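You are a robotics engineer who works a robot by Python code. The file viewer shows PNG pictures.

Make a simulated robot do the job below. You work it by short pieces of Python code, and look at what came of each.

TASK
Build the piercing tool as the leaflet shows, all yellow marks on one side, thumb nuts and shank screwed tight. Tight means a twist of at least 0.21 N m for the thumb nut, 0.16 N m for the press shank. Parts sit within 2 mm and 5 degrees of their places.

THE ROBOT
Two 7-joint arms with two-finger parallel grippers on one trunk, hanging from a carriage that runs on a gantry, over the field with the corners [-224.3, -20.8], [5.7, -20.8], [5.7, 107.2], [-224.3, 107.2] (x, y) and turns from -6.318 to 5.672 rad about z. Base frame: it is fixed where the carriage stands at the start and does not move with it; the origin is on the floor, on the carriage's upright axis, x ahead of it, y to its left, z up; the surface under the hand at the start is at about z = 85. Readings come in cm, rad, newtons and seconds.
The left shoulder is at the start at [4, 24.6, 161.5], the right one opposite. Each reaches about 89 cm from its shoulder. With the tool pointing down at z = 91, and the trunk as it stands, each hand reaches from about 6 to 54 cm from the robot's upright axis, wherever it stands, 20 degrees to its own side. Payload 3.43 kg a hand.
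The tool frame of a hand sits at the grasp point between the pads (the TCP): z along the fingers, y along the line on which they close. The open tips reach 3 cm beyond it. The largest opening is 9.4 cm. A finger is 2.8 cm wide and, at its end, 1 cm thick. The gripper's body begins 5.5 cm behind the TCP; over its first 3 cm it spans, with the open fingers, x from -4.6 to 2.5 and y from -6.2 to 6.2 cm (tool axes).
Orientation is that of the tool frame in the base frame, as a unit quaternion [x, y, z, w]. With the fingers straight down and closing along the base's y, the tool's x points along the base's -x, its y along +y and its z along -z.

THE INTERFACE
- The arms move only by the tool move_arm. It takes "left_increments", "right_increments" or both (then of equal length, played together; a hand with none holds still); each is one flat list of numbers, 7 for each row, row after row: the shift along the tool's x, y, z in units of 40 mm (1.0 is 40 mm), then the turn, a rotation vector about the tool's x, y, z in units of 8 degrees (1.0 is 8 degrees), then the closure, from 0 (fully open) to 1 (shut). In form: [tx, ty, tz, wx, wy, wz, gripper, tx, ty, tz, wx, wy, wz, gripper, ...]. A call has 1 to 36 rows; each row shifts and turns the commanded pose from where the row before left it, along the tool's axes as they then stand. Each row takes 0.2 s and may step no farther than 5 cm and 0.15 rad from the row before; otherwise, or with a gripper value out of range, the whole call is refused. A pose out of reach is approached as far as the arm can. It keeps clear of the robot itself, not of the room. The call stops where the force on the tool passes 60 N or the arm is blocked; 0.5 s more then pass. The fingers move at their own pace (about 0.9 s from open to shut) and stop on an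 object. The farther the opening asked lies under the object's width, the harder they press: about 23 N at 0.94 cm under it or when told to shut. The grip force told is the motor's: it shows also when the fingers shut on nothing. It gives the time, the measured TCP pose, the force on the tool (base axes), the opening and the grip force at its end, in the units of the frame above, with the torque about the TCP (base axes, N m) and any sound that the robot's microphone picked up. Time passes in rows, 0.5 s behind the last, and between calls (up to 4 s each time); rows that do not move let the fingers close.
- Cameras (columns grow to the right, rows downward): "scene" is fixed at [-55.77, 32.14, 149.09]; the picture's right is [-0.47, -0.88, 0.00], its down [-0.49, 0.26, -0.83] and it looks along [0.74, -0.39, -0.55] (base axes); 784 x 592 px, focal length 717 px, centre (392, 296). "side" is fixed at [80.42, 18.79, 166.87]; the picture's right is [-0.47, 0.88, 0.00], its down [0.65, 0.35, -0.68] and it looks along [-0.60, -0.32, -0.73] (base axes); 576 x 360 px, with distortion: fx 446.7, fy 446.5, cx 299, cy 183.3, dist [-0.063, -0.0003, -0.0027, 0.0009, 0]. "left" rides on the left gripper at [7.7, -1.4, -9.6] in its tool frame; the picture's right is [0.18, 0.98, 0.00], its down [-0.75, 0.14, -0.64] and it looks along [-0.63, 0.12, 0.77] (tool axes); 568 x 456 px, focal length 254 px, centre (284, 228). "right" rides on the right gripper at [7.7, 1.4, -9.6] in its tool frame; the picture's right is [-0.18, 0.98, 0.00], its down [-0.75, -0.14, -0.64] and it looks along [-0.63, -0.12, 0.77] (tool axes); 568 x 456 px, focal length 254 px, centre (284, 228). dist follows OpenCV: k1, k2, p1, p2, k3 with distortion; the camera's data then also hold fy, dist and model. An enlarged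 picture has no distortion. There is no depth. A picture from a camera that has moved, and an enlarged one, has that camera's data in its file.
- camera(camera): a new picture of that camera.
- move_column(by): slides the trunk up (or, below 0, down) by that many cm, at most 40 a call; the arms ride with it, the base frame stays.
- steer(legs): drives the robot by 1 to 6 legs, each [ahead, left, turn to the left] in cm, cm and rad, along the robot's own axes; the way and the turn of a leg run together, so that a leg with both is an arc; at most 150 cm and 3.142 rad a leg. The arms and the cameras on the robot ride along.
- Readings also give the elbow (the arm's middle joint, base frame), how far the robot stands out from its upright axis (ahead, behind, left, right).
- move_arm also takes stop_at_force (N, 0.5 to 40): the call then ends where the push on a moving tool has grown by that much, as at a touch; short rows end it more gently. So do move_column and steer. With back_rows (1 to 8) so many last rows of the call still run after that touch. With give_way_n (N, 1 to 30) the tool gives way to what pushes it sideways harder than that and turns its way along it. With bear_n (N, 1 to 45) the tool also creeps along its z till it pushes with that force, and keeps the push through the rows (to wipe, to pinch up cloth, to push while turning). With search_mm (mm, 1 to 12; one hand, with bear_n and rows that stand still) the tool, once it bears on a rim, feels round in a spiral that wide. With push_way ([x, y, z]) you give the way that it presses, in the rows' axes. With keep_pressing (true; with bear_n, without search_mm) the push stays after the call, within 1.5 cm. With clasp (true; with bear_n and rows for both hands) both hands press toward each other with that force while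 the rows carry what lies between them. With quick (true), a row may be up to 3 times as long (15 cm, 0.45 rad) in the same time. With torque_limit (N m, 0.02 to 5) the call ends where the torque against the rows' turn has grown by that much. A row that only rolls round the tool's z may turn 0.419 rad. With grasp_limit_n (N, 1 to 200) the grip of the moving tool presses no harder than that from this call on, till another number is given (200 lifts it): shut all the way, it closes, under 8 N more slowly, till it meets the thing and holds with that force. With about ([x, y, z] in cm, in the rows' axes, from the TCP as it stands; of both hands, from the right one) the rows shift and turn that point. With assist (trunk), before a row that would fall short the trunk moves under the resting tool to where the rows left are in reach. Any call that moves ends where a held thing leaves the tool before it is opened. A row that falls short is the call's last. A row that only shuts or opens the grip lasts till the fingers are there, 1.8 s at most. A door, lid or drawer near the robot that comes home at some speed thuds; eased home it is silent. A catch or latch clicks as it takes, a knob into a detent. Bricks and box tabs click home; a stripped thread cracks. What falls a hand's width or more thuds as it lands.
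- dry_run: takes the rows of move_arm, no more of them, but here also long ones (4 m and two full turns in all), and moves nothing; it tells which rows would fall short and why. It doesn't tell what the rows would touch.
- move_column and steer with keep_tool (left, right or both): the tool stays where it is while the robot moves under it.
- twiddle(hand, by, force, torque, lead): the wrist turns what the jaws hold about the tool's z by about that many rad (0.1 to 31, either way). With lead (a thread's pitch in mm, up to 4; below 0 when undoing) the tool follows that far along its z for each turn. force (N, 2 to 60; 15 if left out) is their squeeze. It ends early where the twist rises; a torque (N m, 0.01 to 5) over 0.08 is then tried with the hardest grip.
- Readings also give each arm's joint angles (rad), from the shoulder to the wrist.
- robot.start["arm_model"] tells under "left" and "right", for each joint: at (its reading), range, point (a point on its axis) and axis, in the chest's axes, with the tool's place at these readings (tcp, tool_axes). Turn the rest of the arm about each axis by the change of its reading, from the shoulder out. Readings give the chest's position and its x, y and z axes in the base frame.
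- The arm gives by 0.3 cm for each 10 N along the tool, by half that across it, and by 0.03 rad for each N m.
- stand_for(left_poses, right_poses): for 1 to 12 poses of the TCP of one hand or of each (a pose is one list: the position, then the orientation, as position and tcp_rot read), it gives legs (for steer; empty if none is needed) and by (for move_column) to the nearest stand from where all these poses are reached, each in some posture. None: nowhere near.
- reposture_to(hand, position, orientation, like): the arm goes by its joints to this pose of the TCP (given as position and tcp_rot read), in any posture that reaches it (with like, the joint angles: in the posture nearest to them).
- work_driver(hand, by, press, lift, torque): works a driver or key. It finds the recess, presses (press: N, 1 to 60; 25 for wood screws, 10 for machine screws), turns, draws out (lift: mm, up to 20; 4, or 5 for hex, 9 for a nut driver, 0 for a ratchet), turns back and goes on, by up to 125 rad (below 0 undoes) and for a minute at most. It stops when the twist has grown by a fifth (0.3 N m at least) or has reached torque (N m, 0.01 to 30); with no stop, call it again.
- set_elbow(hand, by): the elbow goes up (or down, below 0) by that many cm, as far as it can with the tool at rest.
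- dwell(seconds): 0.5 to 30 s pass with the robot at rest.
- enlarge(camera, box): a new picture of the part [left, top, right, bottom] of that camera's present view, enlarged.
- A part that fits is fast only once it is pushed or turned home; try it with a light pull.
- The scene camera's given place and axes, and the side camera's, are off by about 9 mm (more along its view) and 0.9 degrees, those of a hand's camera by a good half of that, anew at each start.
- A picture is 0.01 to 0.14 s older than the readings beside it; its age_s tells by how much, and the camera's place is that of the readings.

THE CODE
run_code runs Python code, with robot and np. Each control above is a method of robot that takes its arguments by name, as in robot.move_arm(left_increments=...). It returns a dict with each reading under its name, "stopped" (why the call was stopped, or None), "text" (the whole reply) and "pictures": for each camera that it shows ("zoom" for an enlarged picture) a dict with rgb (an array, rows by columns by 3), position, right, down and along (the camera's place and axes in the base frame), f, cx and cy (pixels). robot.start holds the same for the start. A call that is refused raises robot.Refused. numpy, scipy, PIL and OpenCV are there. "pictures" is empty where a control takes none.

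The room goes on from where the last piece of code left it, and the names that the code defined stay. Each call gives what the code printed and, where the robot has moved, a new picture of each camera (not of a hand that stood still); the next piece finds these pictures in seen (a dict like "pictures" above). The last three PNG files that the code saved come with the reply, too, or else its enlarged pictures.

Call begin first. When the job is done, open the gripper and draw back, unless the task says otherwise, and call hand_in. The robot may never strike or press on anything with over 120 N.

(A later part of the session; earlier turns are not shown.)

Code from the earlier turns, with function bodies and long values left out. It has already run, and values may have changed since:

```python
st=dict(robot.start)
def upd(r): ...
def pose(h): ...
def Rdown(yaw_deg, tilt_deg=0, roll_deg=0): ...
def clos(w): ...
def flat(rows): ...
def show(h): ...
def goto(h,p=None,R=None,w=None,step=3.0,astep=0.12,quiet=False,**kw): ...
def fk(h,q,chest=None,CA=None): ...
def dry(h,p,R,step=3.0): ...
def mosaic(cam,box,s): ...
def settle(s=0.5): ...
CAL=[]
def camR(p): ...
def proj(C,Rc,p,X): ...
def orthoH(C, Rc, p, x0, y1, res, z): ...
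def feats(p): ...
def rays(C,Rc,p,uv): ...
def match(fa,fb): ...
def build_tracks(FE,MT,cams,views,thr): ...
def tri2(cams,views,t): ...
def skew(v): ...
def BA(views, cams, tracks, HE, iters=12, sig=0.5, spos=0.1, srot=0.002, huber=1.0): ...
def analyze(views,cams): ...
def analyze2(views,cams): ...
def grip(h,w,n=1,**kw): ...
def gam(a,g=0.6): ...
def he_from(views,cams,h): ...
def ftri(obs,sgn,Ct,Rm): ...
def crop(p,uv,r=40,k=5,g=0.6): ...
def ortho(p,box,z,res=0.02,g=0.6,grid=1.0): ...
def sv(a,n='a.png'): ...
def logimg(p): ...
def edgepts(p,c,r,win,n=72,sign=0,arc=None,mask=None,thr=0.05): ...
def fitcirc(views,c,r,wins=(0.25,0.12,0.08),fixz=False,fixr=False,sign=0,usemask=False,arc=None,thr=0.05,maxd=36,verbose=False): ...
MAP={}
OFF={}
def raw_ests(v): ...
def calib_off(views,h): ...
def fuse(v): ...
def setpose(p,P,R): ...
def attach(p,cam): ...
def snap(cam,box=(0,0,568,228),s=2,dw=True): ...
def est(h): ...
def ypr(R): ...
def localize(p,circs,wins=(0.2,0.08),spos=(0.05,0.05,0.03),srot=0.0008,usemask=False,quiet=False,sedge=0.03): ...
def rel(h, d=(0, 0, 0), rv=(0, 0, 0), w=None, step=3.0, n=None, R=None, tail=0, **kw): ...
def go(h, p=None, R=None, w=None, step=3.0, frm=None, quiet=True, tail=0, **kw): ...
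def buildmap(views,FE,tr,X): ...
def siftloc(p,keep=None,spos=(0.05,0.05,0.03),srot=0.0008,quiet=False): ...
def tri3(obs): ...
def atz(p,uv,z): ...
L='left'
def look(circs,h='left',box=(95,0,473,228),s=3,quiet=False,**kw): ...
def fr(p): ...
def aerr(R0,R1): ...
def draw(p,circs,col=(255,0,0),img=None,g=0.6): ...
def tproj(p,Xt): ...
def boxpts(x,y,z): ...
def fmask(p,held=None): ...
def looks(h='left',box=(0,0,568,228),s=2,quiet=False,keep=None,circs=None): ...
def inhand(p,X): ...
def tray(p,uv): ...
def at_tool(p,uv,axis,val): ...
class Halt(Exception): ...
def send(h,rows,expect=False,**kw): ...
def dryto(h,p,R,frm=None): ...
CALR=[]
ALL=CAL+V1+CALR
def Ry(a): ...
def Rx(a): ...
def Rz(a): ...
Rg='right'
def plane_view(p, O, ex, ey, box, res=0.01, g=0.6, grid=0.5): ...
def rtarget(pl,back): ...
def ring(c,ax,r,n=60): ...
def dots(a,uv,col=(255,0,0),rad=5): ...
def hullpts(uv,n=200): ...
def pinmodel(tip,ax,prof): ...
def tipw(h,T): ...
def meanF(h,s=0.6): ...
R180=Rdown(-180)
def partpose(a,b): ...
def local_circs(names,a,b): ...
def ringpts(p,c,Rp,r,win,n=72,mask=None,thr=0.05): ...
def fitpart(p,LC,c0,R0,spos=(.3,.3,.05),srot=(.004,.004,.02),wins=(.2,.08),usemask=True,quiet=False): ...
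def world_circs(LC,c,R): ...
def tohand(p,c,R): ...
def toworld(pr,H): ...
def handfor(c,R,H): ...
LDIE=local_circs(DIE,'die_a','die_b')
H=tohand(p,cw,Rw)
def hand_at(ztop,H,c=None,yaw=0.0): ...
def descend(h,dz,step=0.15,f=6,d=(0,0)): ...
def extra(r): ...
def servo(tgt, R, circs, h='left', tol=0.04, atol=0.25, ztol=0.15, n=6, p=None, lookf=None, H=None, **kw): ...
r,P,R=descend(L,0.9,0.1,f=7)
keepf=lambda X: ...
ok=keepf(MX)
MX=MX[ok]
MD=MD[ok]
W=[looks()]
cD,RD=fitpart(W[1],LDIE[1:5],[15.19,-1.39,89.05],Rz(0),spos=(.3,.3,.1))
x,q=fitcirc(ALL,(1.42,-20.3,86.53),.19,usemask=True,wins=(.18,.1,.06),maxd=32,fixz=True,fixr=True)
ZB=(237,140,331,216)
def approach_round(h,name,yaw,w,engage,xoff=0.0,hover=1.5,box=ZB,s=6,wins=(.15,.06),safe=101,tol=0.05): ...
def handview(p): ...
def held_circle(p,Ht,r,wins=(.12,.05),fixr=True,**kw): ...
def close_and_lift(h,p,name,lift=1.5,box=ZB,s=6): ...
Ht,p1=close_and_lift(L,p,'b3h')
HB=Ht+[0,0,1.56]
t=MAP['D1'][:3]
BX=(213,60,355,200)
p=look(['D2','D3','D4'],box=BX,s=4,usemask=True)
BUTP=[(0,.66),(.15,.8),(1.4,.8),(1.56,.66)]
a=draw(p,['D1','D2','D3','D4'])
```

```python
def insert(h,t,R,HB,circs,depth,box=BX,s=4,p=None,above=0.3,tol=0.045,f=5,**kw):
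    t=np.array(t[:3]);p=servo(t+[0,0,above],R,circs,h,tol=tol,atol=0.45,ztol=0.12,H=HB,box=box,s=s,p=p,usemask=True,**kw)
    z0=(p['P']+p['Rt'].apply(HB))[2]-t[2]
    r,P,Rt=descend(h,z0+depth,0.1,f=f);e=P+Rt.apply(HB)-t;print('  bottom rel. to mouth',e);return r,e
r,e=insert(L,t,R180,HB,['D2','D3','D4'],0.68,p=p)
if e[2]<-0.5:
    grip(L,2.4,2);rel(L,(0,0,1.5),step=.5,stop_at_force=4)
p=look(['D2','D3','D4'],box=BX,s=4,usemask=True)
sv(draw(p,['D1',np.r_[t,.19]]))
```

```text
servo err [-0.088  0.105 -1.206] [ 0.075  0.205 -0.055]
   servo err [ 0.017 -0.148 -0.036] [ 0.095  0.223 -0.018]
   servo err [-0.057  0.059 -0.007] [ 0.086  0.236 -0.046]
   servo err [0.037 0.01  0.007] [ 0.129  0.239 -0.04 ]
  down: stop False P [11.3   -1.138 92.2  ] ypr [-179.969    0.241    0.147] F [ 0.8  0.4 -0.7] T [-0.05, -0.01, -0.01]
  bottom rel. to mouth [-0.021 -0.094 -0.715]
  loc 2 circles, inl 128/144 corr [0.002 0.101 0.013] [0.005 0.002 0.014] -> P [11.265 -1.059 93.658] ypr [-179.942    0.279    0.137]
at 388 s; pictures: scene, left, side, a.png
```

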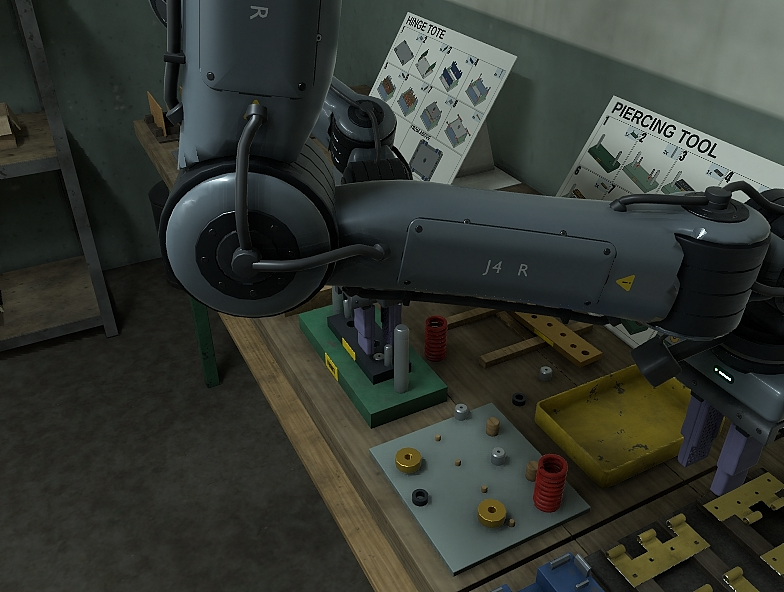

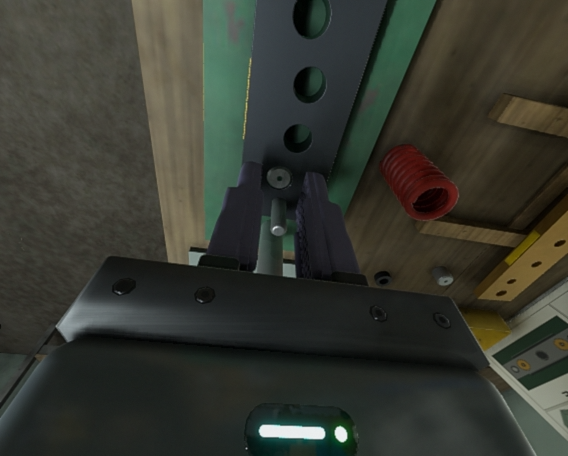

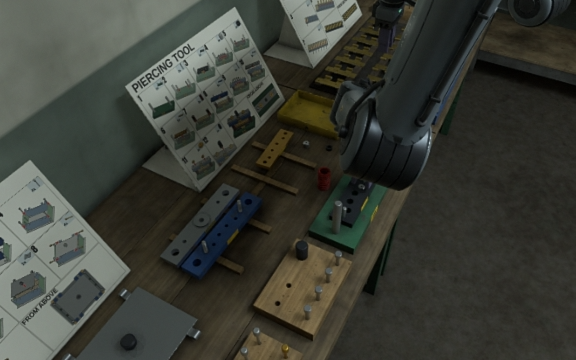

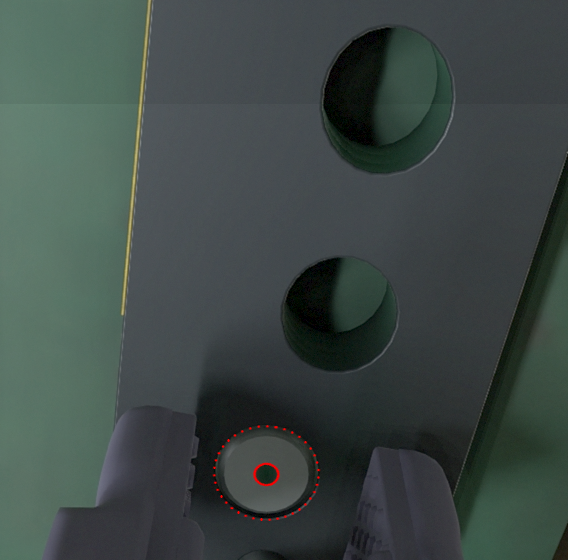

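```python
rel(L,(0.5,0,5),step=1.5,stop_at_force=5)
go(L,[13,-9,100],R180)
p=approach_round(L,'b4h',-180,2.8,0.75,xoff=0.0,safe=99,wins=(.15,.1,.06))
a0=draw(p,['b4h'])
Ht,p1=close_and_lift(L,p,'b4h');HB=Ht+[0,0,1.56]
assert 1.35<st['left_grip_width']<1.6
go(L,[2,-20,98],R180);go(L,[14,-9,98],R180);go(L,[14,-1.6,98],R180,stop_at_force=4)
t=MAP['D2'][:3]
go(L,t+[0,0,1.5]-R180.apply(HB),R180,stop_at_force=4,step=1)
r,e=insert(L,t,R180,HB,['D3','D4'],0.68)
if e[2]<-0.5:
    grip(L,2.4,2);rel(L,(0,0,1.5),step=.5,stop_at_force=4)
p=look(['D3','D4'],box=BX,s=4,usemask=True)
sv(np.vstack([a0[200:],draw(p,['D2',np.r_[t,.19]])[250:]]))
```

```text
servo err [-0.044  0.086 -0.031] [ 0.223 -0.478 -0.026]
   servo err [ 0.048 -0.111 -0.007] [-0.057  0.26  -0.099]
   servo err [ 0.05   0.038 -0.055] [-0.007  0.247 -0.041]
   >> left hand out of reach, approached as far as the arm can: row 3 (row 3: the arm would meet the robot's body; short by 0.5 cm and 0.0 rad)
left t 401.2 p [  1.19 -20.06  90.44] ypr [-180.       0.229    0.   ] F [-0.2, 0.7, 0.2] T [0.01, -0.02, -0.01] w 2.79 gf 0.0 stop None
Traceback (most recent call last):
  File "code55", line 4, in <module>
    p=approach_round(L,'b4h',-180,2.8,0.75,xoff=0.0,safe=99,wins=(.15,.1,.06))
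  File "code52", line 11, in approach_round
    rel(h,t-p['P']-p['Rt'].apply(Hp),R=p['Rt'],step=0.5,stop_at_force=4)
    ~~~^^^^^^^^^^^^^^^^^^^^^^^^^^^^^^^^^^^^^^^^^^^^^^^^^^^^^^^^^^^^^^^^^
  File "code21", line 64, in rel
    return send(h,rows,**kw)
  File "code29", line 6, in send
    show(h); raise Halt(str(r['stopped']))
             ^^^^^^^^^^^^^^^^^^^^^^^^^^^^^
Halt: None
at 401 s; pictures: scene, left, side, 852_zoom.png, 855_zoom.png, 858_zoom.png
```

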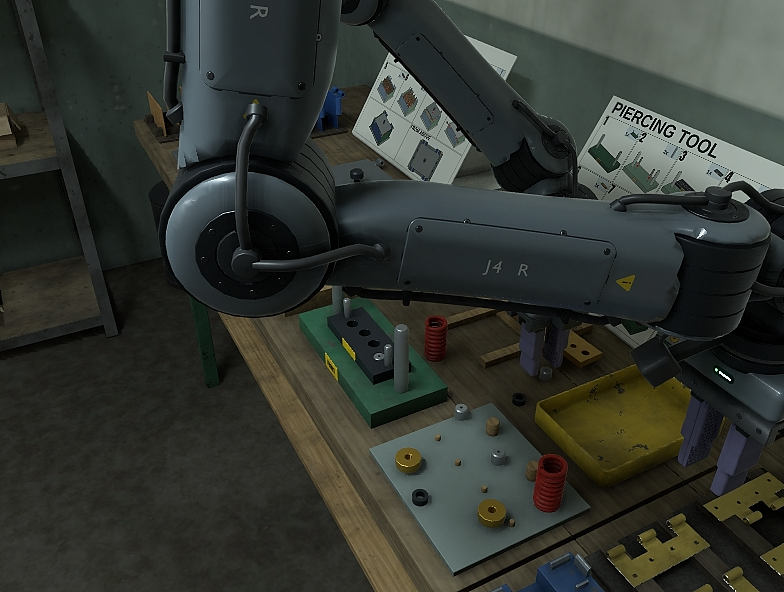

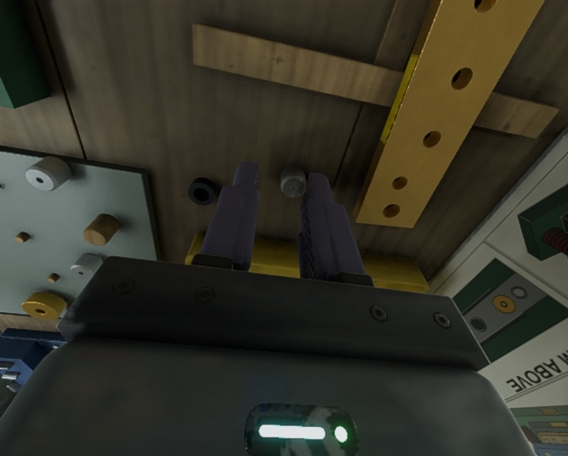

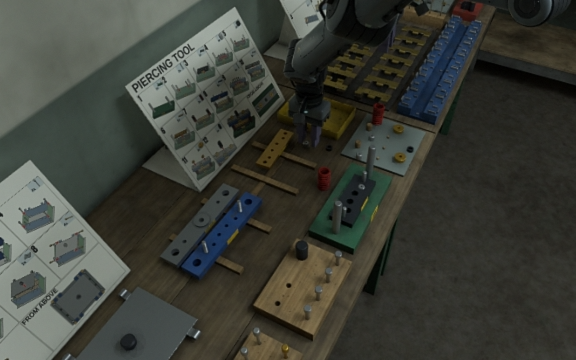

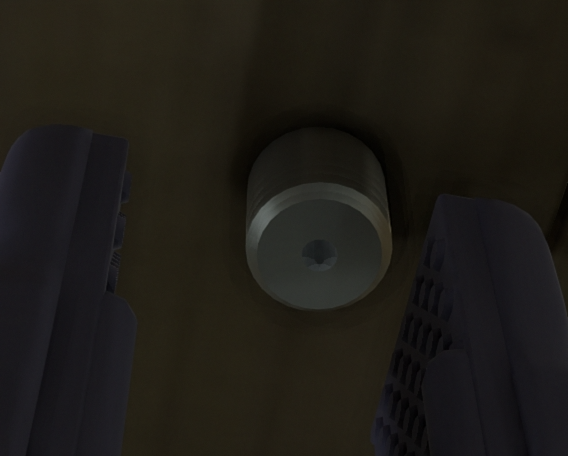

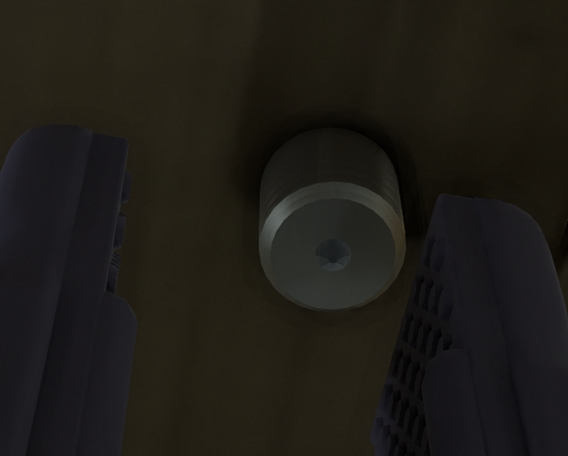

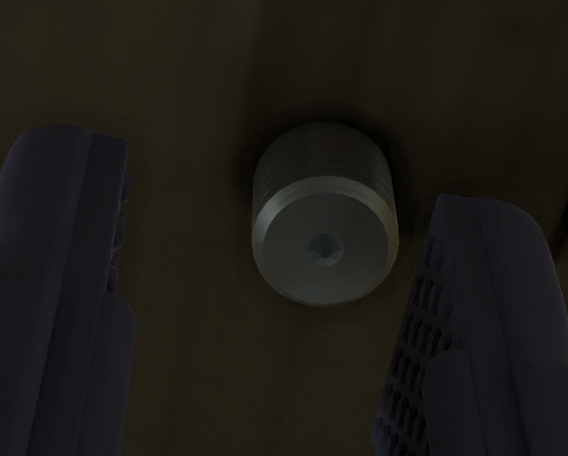

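```python
rel(L,(0,0,3),step=1)
r=upd(robot.move_column(by=-6,keep_tool='both'));extra(r);print(st['chest position'],st['trunk travel left (down, up)']);show(L);show(Rg)
p=looks()
z=snap(L,(237,110,331,186),6,dw=False);setpose(z,*fr(p))
sv(ortho(z,(-1,3.5,-22.5,-18.5),86.53,0.01,grid=0.5))
```

```text
[4.7, 19.71, 155.8] [-70.9, 7.2]
left t 403.8 p [  1.26 -20.11  93.47] ypr [-180.       0.115    0.   ] F [-0.3, -0.9, 0.2] T [0.01, 0.0, -0.04] w 2.79 gf 0.0 stop None
right t 403.8 p [-29.86 -12.11 104.04] ypr [-90.325  -0.324   0.163] F [1.2, -0.3, 1.2] T [-0.01, 0.02, 0.0] w 2.59 gf 0.0 stop None
  sift 43 med 0.88 corr [0.018 0.134 0.011] [ 0.014  0.001 -0.036] -> P [  1.29  -20.133  93.459] ypr [-179.986    0.215   -0.033]
at 404 s; pictures: scene, left, side, a.png
```

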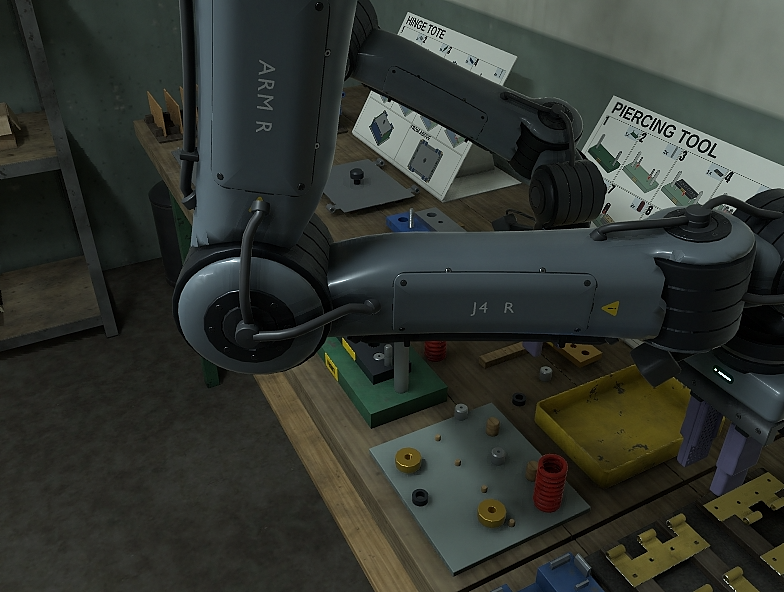

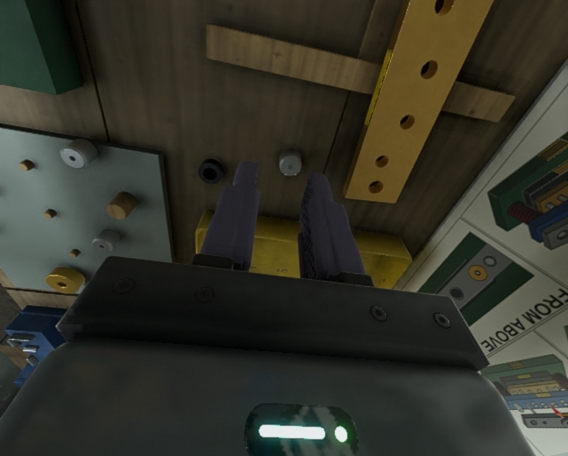

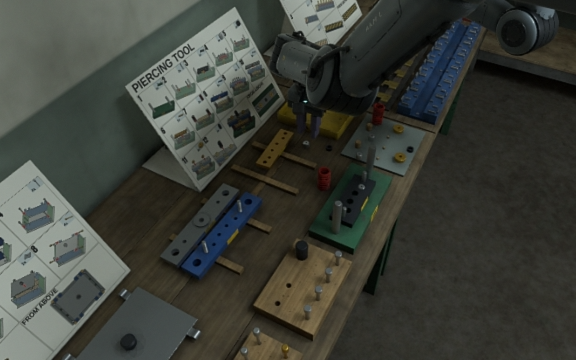

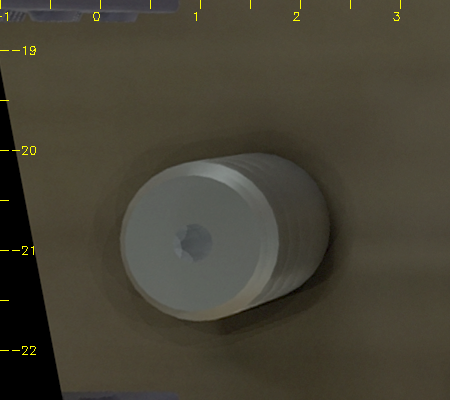

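```python
x,q=fitcirc([z],(0.94,-20.93,86.53),.19,wins=(.1,.05),fixz=True);print(x,q);MAP['b4h']=x
x2,q=fitcirc([z],x[:3],.65,wins=(.06,.04),fixz=True);print(x2,q)
CHXY=np.array([4.69,19.81])
def attach(p,cam):
    p['cam']=cam
    p['tcp']=np.array(st[cam+'_position']);p['quat']=np.array(st[cam+'_tcp_rot']);p['q']=np.array(st[cam+'_joint angles'])
    p['chest']=np.array([*CHXY,st['chest position'][2]]);p['ca']=np.array(CAL[5]['ca']);p['w']=st[cam+'_grip_width']
    if cam in OFF: setpose(p,*fuse(p))
    return p
print(st['chest axes'],CAL[5]['ca'])
def quality(p,circs,usemask=False):
    n=0;good=0
    for c in circs:
        c=MAP[c] if isinstance(c,str) else c
        e=edgepts(p,c[:3],c[3],min(.06,.6*c[3]),mask=fmask(p) if usemask else None)
        if len(e)==0: continue
        d=rays(p['C'],p['R'],p,e);Q=p['C']+d*((c[2]-p['C'][2])/d[:,2])[:,None];r=np.hypot(Q[:,0]-c[0],Q[:,1]-c[1])-c[3]
        n+=len(e);good+=int((abs(r)<.025).sum())
    return good,n
def look(circs,h='left',box=(95,0,473,228),s=3,quiet=False,minq=30,**kw):
    p=snap(h,box,s); localize(p,circs,quiet=quiet,**kw);g,n=quality(p,circs,kw.get('usemask',False))
    if g<minq or g<0.55*n:
        sv(draw(p,circs));globals()['PBAD']=p;raise Halt('poor fit %d/%d'%(g,n))
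    return p
def approach_round(h,name,yaw,w,engage,xoff=0.0,hover=1.5,box=ZB,s=6,wins=(.15,.06),safe=101,tol=0.05,circs=None,box0=None,usemask=False):
    c=MAP[name];R=Rdown(yaw);Hp=np.array([xoff,0,3.0]);circs=circs or [name]
    if safe: go(h,np.array([c[0],c[1],safe-3])-R.apply(Hp),R,w=w)
    go(h,np.array([c[0],c[1],c[2]+hover+2])-R.apply(Hp),R,stop_at_force=5)
    P,Rt=est(h);rel(h,np.array([c[0],c[1],c[2]+hover])-P-Rt.apply(Hp),R=Rt,stop_at_force=5)
    p=servo([c[0],c[1],c[2]+hover],R,circs,h,tol=0.12,atol=0.35,ztol=0.3,H=Hp,box=box0 or box,s=s,wins=wins,usemask=usemask)
    t=np.array([c[0],c[1],c[2]-engage])
    rel(h,t-p['P']-p['Rt'].apply(Hp),R=p['Rt'],step=0.5,stop_at_force=4)
    p=servo(t,R,circs,h,tol=tol,atol=0.6,ztol=0.07,H=Hp,box=box,s=s,wins=wins,n=4,usemask=usemask)
    print('  in hand',inhand(p,c[:3]));return p
def bcirc(k): return [k,np.r_[MAP[k][:3],.65]]
p=approach_round(L,'b4h',-180,2.8,0.75,safe=None,circs=bcirc('b4h'),wins=(.12,.05))
sv(draw(p,bcirc('b4h')))
```

```text
[  0.962 -20.916  86.53    0.159] (46, 52, 0.013)
[  0.923 -20.928  86.53    0.677] (41, 41, 0.001)
[[-0.0018, -1.0, 0.0], [1.0, -0.0018, 0.0], [0.0, 0.0, 1.0]] [[-0.002 -1.     0.   ]
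 [ 1.    -0.002  0.   ]
 [ 0.     0.     1.   ]]
   servo err [-0.012 -0.065  0.11 ] [-0.271 -0.199  0.508]
   servo err [ 0.031  0.013 -0.006] [0.014 0.211 0.025]
   servo err [-0.018 -0.023  0.052] [ 0.352  0.067 -0.076]
  in hand [-0.017  0.028  2.198]
at 410 s; pictures: scene, left, side, a.png
```

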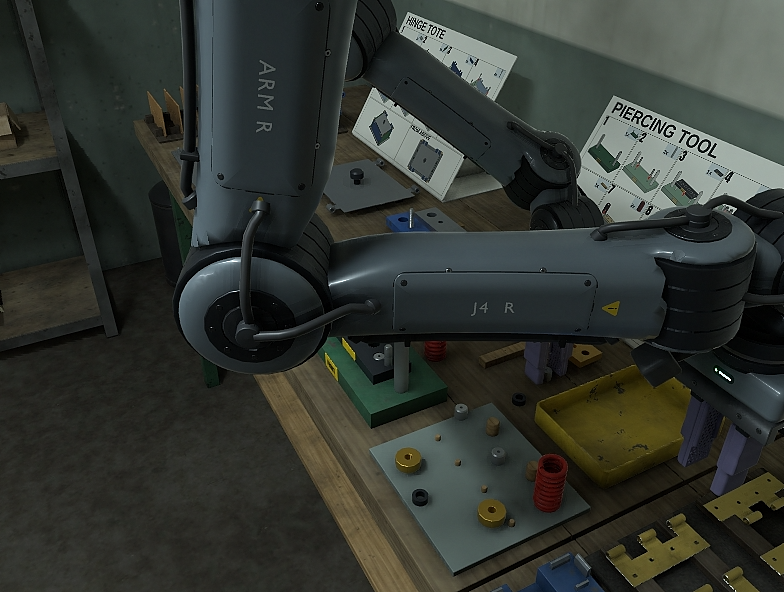

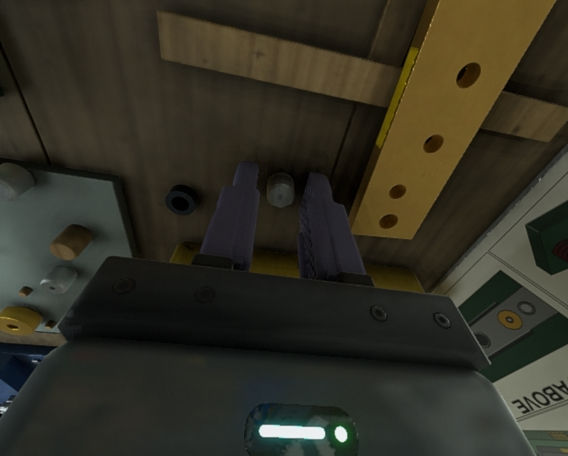

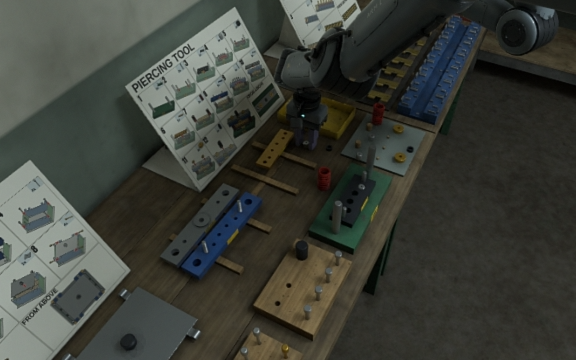

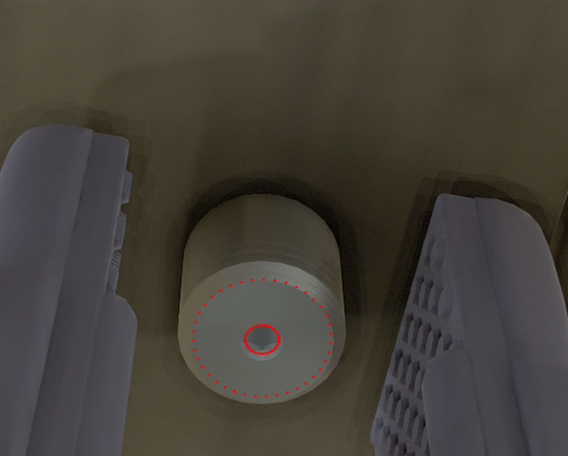

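```python
MAP['b4h']=np.array([0.925,-20.925,86.53,.19])
def bcirc(k): return [k,np.r_[MAP[k][:3],.677]]
def held_round(p,Ht,radii,wins=(.1,.05),**kw):
    q=handview(p);c,_=fitpart(q,[np.array([0,0,0,r]) for r in radii],Rdown(0).apply(Ht),Rz(0),spos=(.1,.1,.002),srot=(1e-4,)*3,wins=wins,**kw)
    return Rdown(0).inv().apply(c)
def close_and_lift(h,p,name,radii,lift=1.5,box=ZB,s=6,wr=None):
    Ht=inhand(p,MAP[name][:3]);grip(h,0,2);show(h)
    if wr: assert wr[0]<st[h+'_grip_width']<wr[1]
    rel(h,(0,0,lift),step=0.5)
    p=snap(h,box,s);Ht2=held_round(p,Ht*[1,0,1],radii);print('  held',Ht2,'was',Ht,'w',st[h+'_grip_width'])
    a=draw(handview(p),[np.r_[Rdown(0).apply(Ht2),r] for r in radii]);return Ht2,a
Ht,a0=close_and_lift(L,p,'b4h',(.19,.677),wr=(1.35,1.6));HB=Ht+[0,0,1.56]
go(L,[2,-20,98],R180);go(L,[14,-9,98],R180);go(L,[14,-1.6,98],R180,stop_at_force=4)
t=MAP['D2'][:3]
go(L,t+[0,0,1.5]-R180.apply(HB),R180,stop_at_force=4,step=1)
r,e=insert(L,t,R180,HB,['D3','D4'],0.66)
if e[2]<-0.5:
    grip(L,2.4,2);rel(L,(0,0,1.5),step=.5,stop_at_force=4)
p=look(['D3','D4'],box=BX,s=4,usemask=True)
sv(np.vstack([a0[200:],draw(p,['D2',np.r_[t,.19]])[250:]]))
```

```text
left t 411.0 p [  1.03 -20.81  88.93] ypr [-179.885    0.114    0.344] F [-0.6, -0.8, -0.2] T [0.0, 0.0, -0.01] w 1.46 gf 23.2 stop None
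  part 2 circ inl 75/84 corr [ 0.015 -0.004  0.   ] [ 0. -0. -0.]
  held [-0.07  -0.004  2.198] was [-0.055  0.037  2.198] w 1.45
   servo err [-0.006  0.068 -1.25 ] [ 0.202  0.236 -0.031]
   servo err [-0.002  0.039 -0.05 ] [ 0.207  0.26  -0.052]
  down: stop False P [13.757 -1.726 92.143] ypr [-179.989    0.171    0.202] F [ 0.8 -0.8  0. ] T [-0.02, -0.03, -0.01]
  bottom rel. to mouth [-0.083 -0.1   -0.684]
  loc 2 circles, inl 118/129 corr [-0.096  0.001  0.025] [-0.001  0.007  0.001] -> P [13.816 -1.706 93.576] ypr [-179.96     0.301    0.14 ]
at 428 s; pictures: scene, left, side, a.png
```

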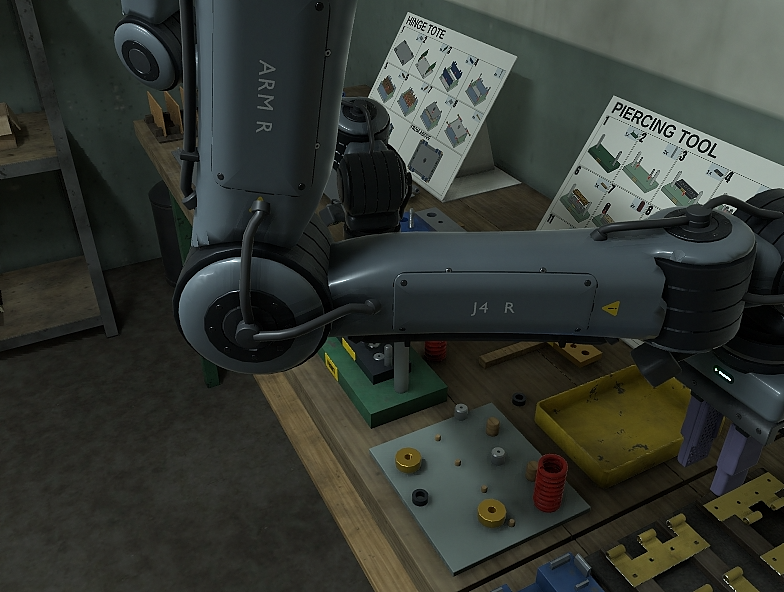

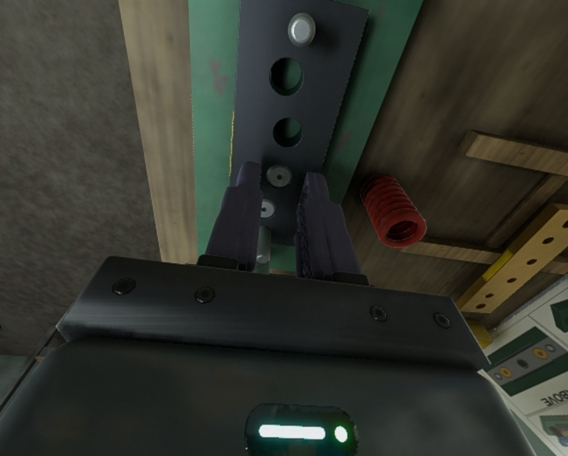

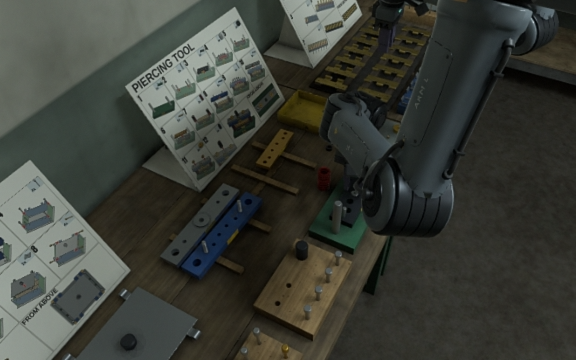

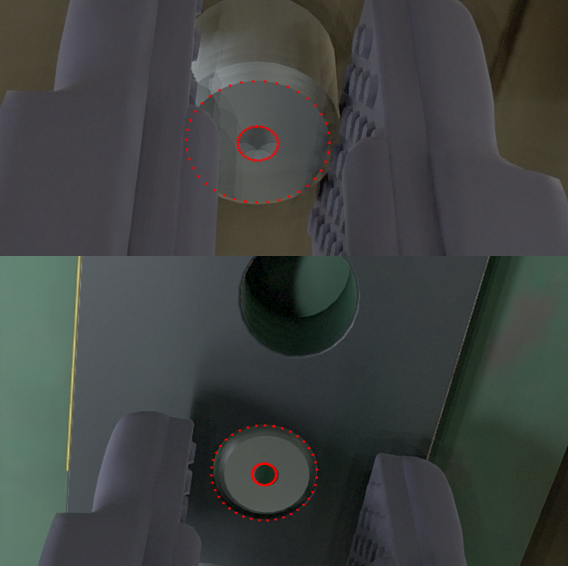

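```python
rel(L,(0,0,5),step=1.5,stop_at_force=5)
go(L,[15,-7,102],Rdown(-120));p=look(['D3','D4'],box=(95,0,473,152),s=3,usemask=True);W=[p]
go(L,[16,-8,102],Rdown(-80));p=look(['D3','D4'],box=(95,0,473,152),s=3,usemask=True);W.append(p)
for i in(1,2):
    x,q=fitcirc(W,MAP['D%d'%i][:3],.19,wins=(.1,.05));print(x,q);MAP['B%d'%i]=x
go(L,[24,-12,103],Rdown(-90));go(L,[44,-14,102],Rdown(-90))
go(Rg,[-4,-8,101],Rdown(-90),w=2.8)
p=approach_round(Rg,'b1h',-90,2.8,0.75,xoff=-0.3,circs=bcirc('b1h'),wins=(.15,.06))
sv(draw(p,bcirc('b1h')))
```

```text
loc 2 circles, inl 113/144 corr [ 0.023  0.035 -0.01 ] [ 0.004 -0.002  0.007] -> P [ 15.001  -7.158 101.928] ypr [-120.27     0.097   -0.042]
  loc 2 circles, inl 116/141 corr [ 0.028 -0.025  0.004] [-0.003 -0.007 -0.011] -> P [ 16.057  -7.796 102.052] ypr [-79.686  -0.337   0.121]
[11.043 -1.054 88.955  0.193] (144, 144, 0.0028)
[13.75  -1.679 88.968  0.193] (144, 144, 0.0046)
   servo err [ 0.073 -0.024  0.039] [ 0.179  0.259 -0.11 ]
   servo err [-0.063 -0.128  0.04 ] [ 0.167  0.302 -0.086]
   servo err [-0.011 -0.017  0.075] [ 0.175  0.211 -0.073]
   servo err [-0.011 -0.021  0.075] [ 0.175  0.211 -0.073]
   servo err [-0.008 -0.037 -0.033] [ 0.18   0.261 -0.088]
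  in hand [-0.339 -0.005  2.283]
at 451 s; pictures: scene, right, left, side, a.png
```

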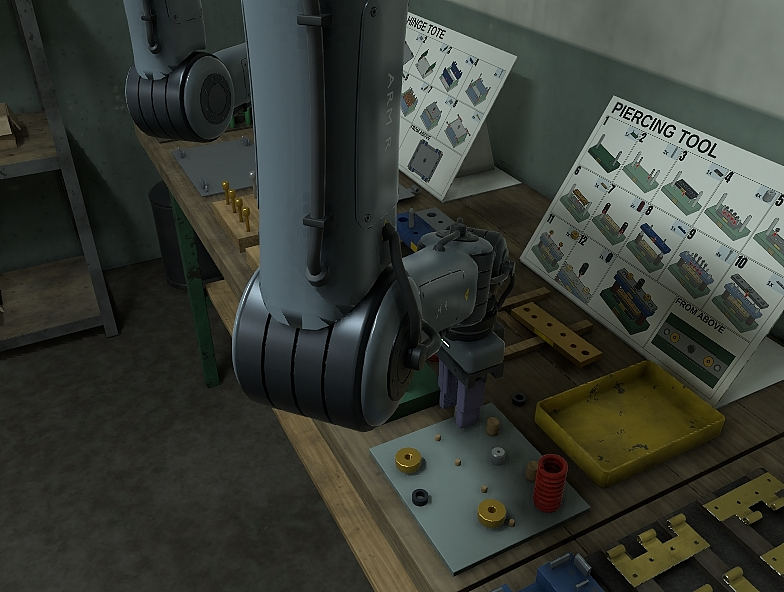

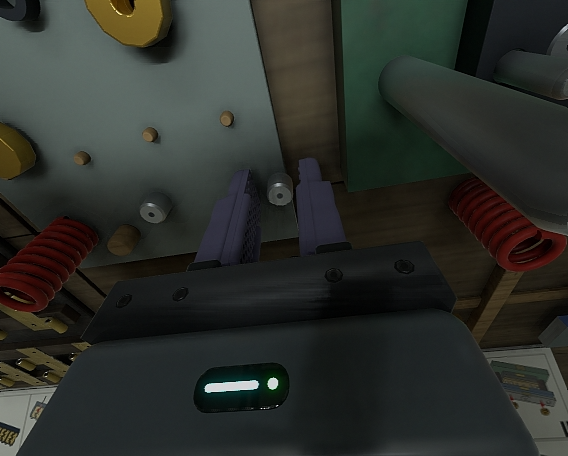

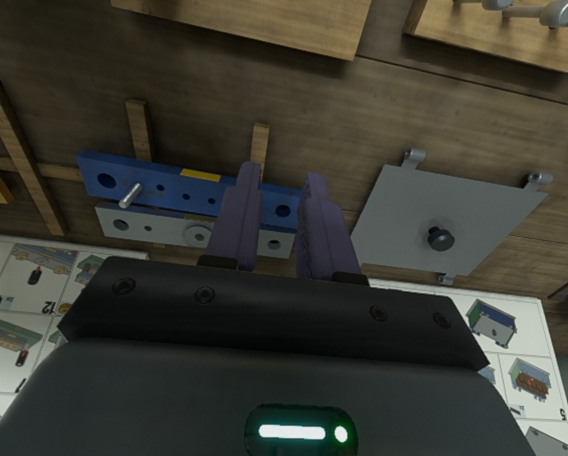

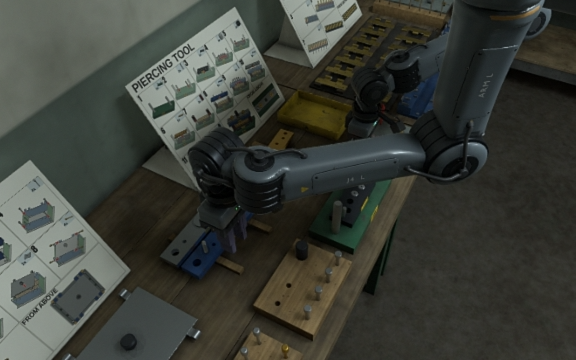

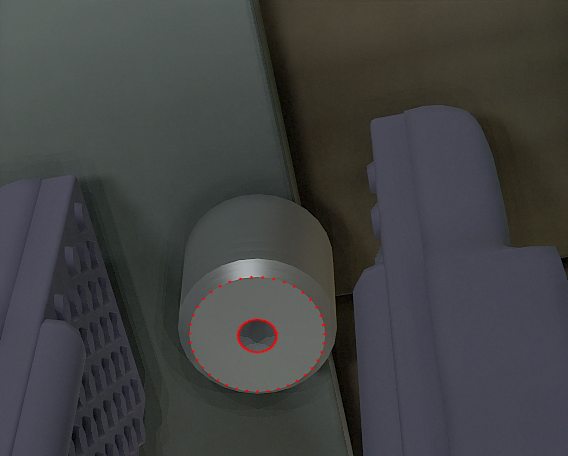

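```python
R0=Rdown(0)
Ht,a0=close_and_lift(Rg,p,'b1h',(.19,.677),wr=(1.35,1.6));HB=Ht+[0,0,1.56]
go(Rg,[-0.8,-8,99],Rdown(-90));go(Rg,[15,-10,99],Rdown(-30));go(Rg,[17,-1.4,98],R0,stop_at_force=4)
t=MAP['D4'][:3]
go(Rg,t+[0,0,1.5]-R0.apply(HB),R0,stop_at_force=4,step=1)
r,e=insert(Rg,t,R0,HB,['D3','B2'],0.66)
if e[2]<-0.5:
    grip(Rg,2.4,2);rel(Rg,(0,0,1.5),step=.5,stop_at_force=4)
p=look(['D3','B2'],Rg,box=BX,s=4,usemask=True)
sv(np.vstack([a0[200:],draw(p,['D4',np.r_[t-[0,0,.1],.19]])[250:]]))
```

```text
right t 451.9 p [-0.82 -5.97 89.47] ypr [-90.     -0.162   0.162] F [-0.8, -0.2, 1.1] T [-0.03, -0.05, 0.03] w 1.47 gf 23.1 stop None
  part 2 circ inl 77/82 corr [ 0.007 -0.027  0.   ] [-0. -0.  0.]
  held [-0.346 -0.027  2.283] was [-0.339 -0.005  2.283] w 1.47
   servo err [ 0.055 -0.003 -1.083] [-0.169  0.202 -0.117]
   servo err [ 0.057 -0.049 -0.032] [-0.134  0.225 -0.196]
   servo err [-0.032 -0.004 -0.044] [-0.108  0.204 -0.194]
  down: stop False P [19.003 -0.963 92.184] ypr [ 0.152 -0.207  0.136] F [ 0.   0.7 -0.5] T [-0.04, 0.01, -0.02]
  bottom rel. to mouth [ 0.093  0.031 -0.717]
  loc 2 circles, inl 138/144 corr [-0.058  0.05   0.021] [ 0.003  0.001 -0.012] -> P [18.946 -0.972 93.637] ypr [ 0.144 -0.2    0.091]
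at 471 s; pictures: scene, right, side, a.png
```

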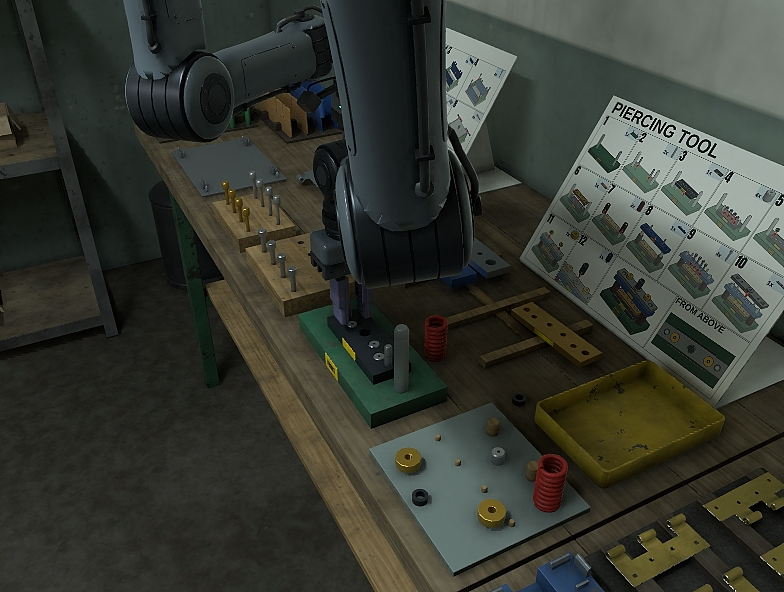

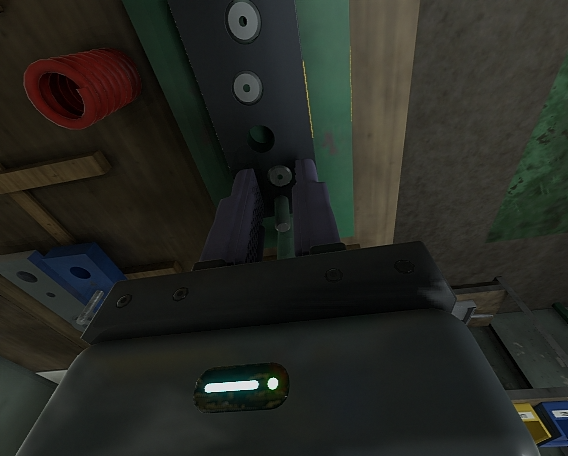

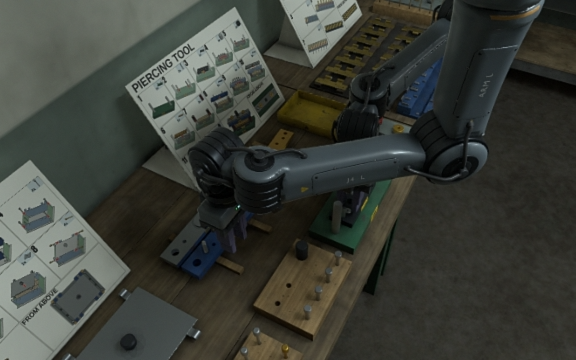

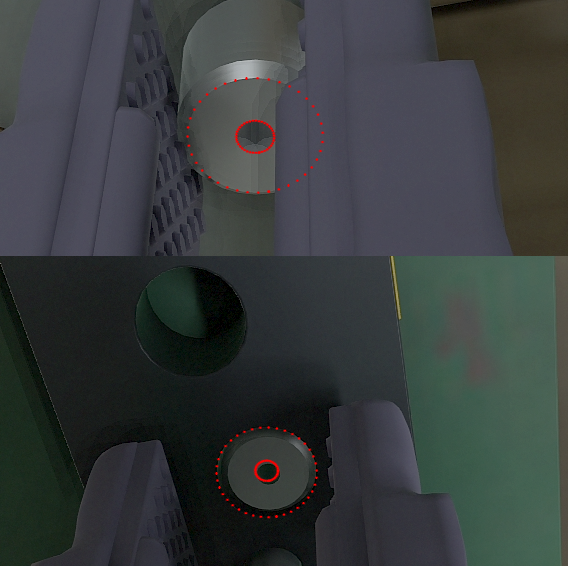

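```python
rel(Rg,(-0.5,0,5),step=1.5,stop_at_force=5)
go(Rg,[15,-10,100],Rdown(-10));go(Rg,[-6,-10,100],R0)
p=approach_round(Rg,'b2h',0,2.8,0.75,circs=bcirc('b2h'),wins=(.15,.06),safe=99)
Ht,a0=close_and_lift(Rg,p,'b2h',(.19,.677),wr=(1.35,1.6));HB=Ht+[0,0,1.56]
go(Rg,[-9,-7,99],R0);go(Rg,[-2,-11,99],R0);go(Rg,[15,-10,99],R0);go(Rg,[16.5,-1.6,98],R0,stop_at_force=4)
t=MAP['D3'][:3]
go(Rg,t+[0,0,1.5]-R0.apply(HB),R0,stop_at_force=4,step=1)
r,e=insert(Rg,t,R0,HB,['B1','B2'],0.66,wins=(.15,.06))
if e[2]<-0.5:
    grip(Rg,2.4,2);rel(Rg,(0,0,1.5),step=.5,stop_at_force=4)
p=look(['B1','B2'],Rg,box=BX,s=4,usemask=True,wins=(.15,.06))
sv(np.vstack([a0[200:],draw(p,['D3',np.r_[t-[0,0,.1],.19]])[250:]]))
```

```text
servo err [-0.02  -0.033 -0.072] [ 0.068 -0.233 -0.302]
   servo err [-0.017  0.025  0.013] [ 0.081 -0.179 -0.345]
  in hand [0.019 0.024 2.237]
right t 485.0 p [-8.98 -6.16 89.47] ypr [ 0.344  0.23  -0.114] F [-0.1, -0.2, -0.7] T [-0.03, 0.01, 0.0] w 1.48 gf 23.4 stop None
  part 2 circ inl 90/90 corr [ 0.007 -0.029  0.   ] [-0. -0. -0.]
  held [ 0.012 -0.029  2.237] was [0.019 0.024 2.237] w 1.48
   servo err [-0.002 -0.086 -1.204] [-0.176  0.12  -0.187]
   servo err [-0.152 -0.029  0.03 ] [-0.234  0.064 -0.174]
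   servo err [0.035 0.041 0.061] [-0.18   0.035 -0.184]
   servo err [ 0.045  0.033 -0.043] [-0.208  0.067 -0.173]
   servo err [-0.002 -0.063 -0.035] [-0.217  0.036 -0.204]
   servo err [-0.002 -0.06  -0.038] [-0.216  0.037 -0.204]
   servo err [-0.042  0.074  0.043] [-0.163  0.118 -0.227]
  down: stop False P [16.547 -1.685 92.27 ] ypr [ 0.249 -0.039  0.168] F [ 0.  -0.1 -0.5] T [-0.01, 0.02, -0.01]
  bottom rel. to mouth [-0.038 -0.081 -0.599]
  loc 2 circles, inl 144/144 corr [-0.059  0.023 -0.019] [ 0.002  0.002 -0.004] -> P [16.501 -1.704 93.748] ypr [ 0.176  0.1   -0.254]
at 507 s; pictures: scene, right, side, a.png
```

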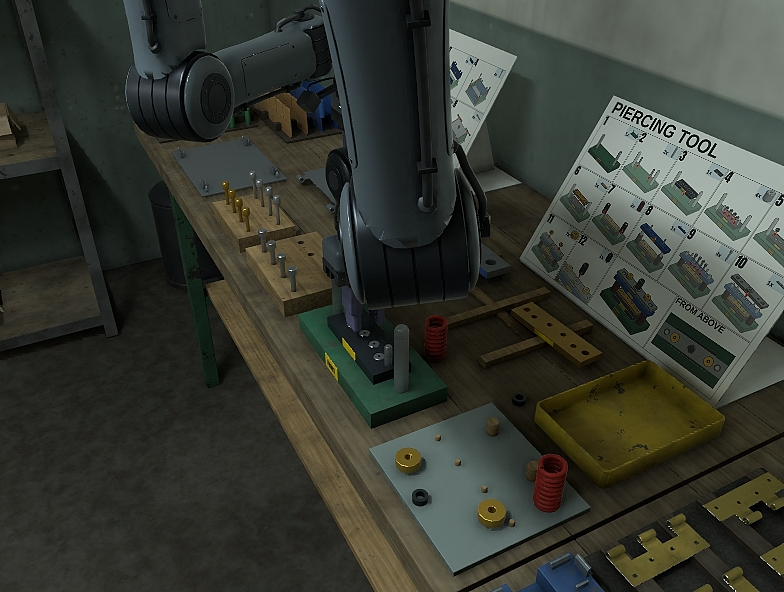

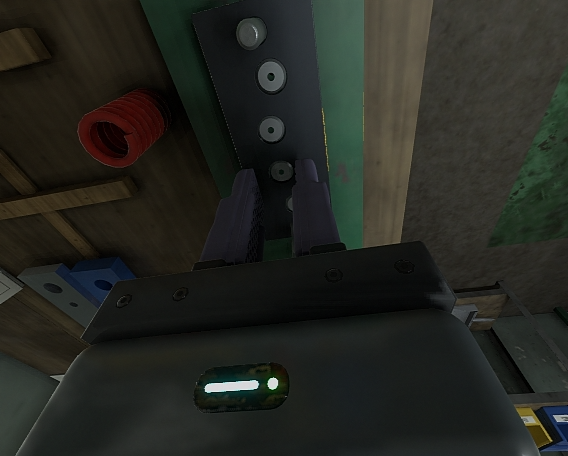

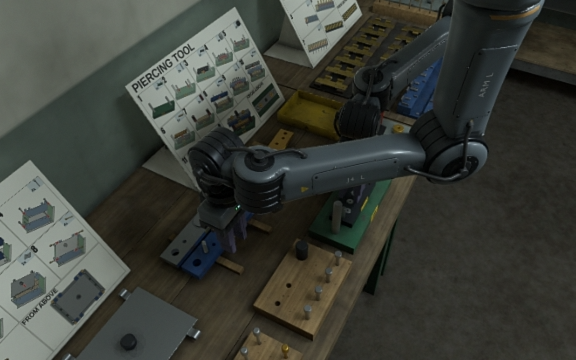

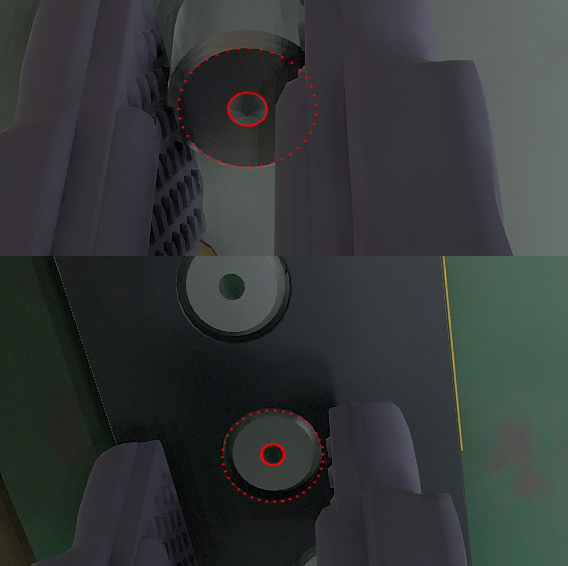

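```python
rel(Rg,(0,0,5),step=1.5,stop_at_force=5)
def drop_map(x0,x1,y0,y1,z0=0):
    global MX,MD
    ok=~((MX[:,0]>x0)&(MX[:,0]<x1)&(MX[:,1]>y0)&(MX[:,1]<y1)&(MX[:,2]>z0));MX=MX[ok];MD=MD[ok]
for k in('b1h','b2h','b3h','b4h'): drop_map(MAP[k][0]-1.1,MAP[k][0]+1.1,MAP[k][1]-1.1,MAP[k][1]+1.1)
drop_map(7.5,23,-4.4,1.6)
W=[]
for pp,yw in(([13,-6,102],-50),([15,-6,102],-115)):
    go(Rg,pp,Rdown(yw));p=looks(Rg);z=snap(Rg,(142,0,426,152),4,dw=False);setpose(z,*fr(p));W.append(z)
for i in(1,2,3,4):
    x,q=fitcirc(W,MAP['D%d'%i][:3]-[0,0,.1],.19,wins=(.14,.05));print('B',i,x,q);MAP['B%d'%i]=x
for k in('dh1top','dh2top'):
    x,q=fitcirc(W,MAP[k][:3],.36,wins=(.12,.05));print(k,x,q);MAP[k]=x
a0=draw(W[0],['B1','B2','B3','B4','dh1top','dh2top'])
for k,g in {'s1':(-1.3,-14.4,85.8,.55),'s2':(-9.75,4.55,86.6,.55),'n1':(-4.85,3.3,87.1,.42),'n2':(-15.7,-0.85,87.1,.42)}.items():
    x,q=fitcirc(ALL,g[:3],g[3],usemask=True,wins=(.25,.12,.06),maxd=32);MAP[k]=x;print(k,x,q)
sv(np.hstack([ortho(CALR[-1],(-19,-2,-4,7),87.0,0.025),ortho(CALR[8],(-4,2,-19,-8),85.8,0.025)]),'b.png');sv(a0)
```

```text
sift 111 med 0.40 corr [ 0.009 -0.001  0.002] [ 0.018  0.006 -0.03 ] -> P [ 12.905  -5.908 102.129] ypr [-49.95   -0.161   0.449]
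  sift 155 med 0.63 corr [ 0.06  -0.037 -0.004] [ 0.012  0.026 -0.01 ] -> P [ 15.108  -6.047 102.085] ypr [-115.201   -0.149   -0.342]
B 1 [11.053 -1.064 89.001  0.199] (144, 144, 0.0044)
B 2 [13.754 -1.686 89.001  0.199] (144, 144, 0.0037)
B 3 [16.567 -1.622 89.004  0.199] (144, 144, 0.003)
B 4 [19.297 -1.004 89.004  0.198] (144, 144, 0.0025)
dh1top [ 9.131 -1.408 91.961  0.415] (85, 118, 0.0157)
dh2top [21.287 -1.31  91.819  0.389] (83, 101, 0.0106)
s1 [ -1.326 -14.721  85.448   0.624] (250, 355, 0.0205)
s2 None None
n1 [-4.899  3.337 87.265  0.464] (181, 216, 0.0126)
n2 [-15.59   -0.822  87.244   0.442] (216, 216, 0.006)
at 515 s; pictures: scene, right, side, b.png, a.png
```

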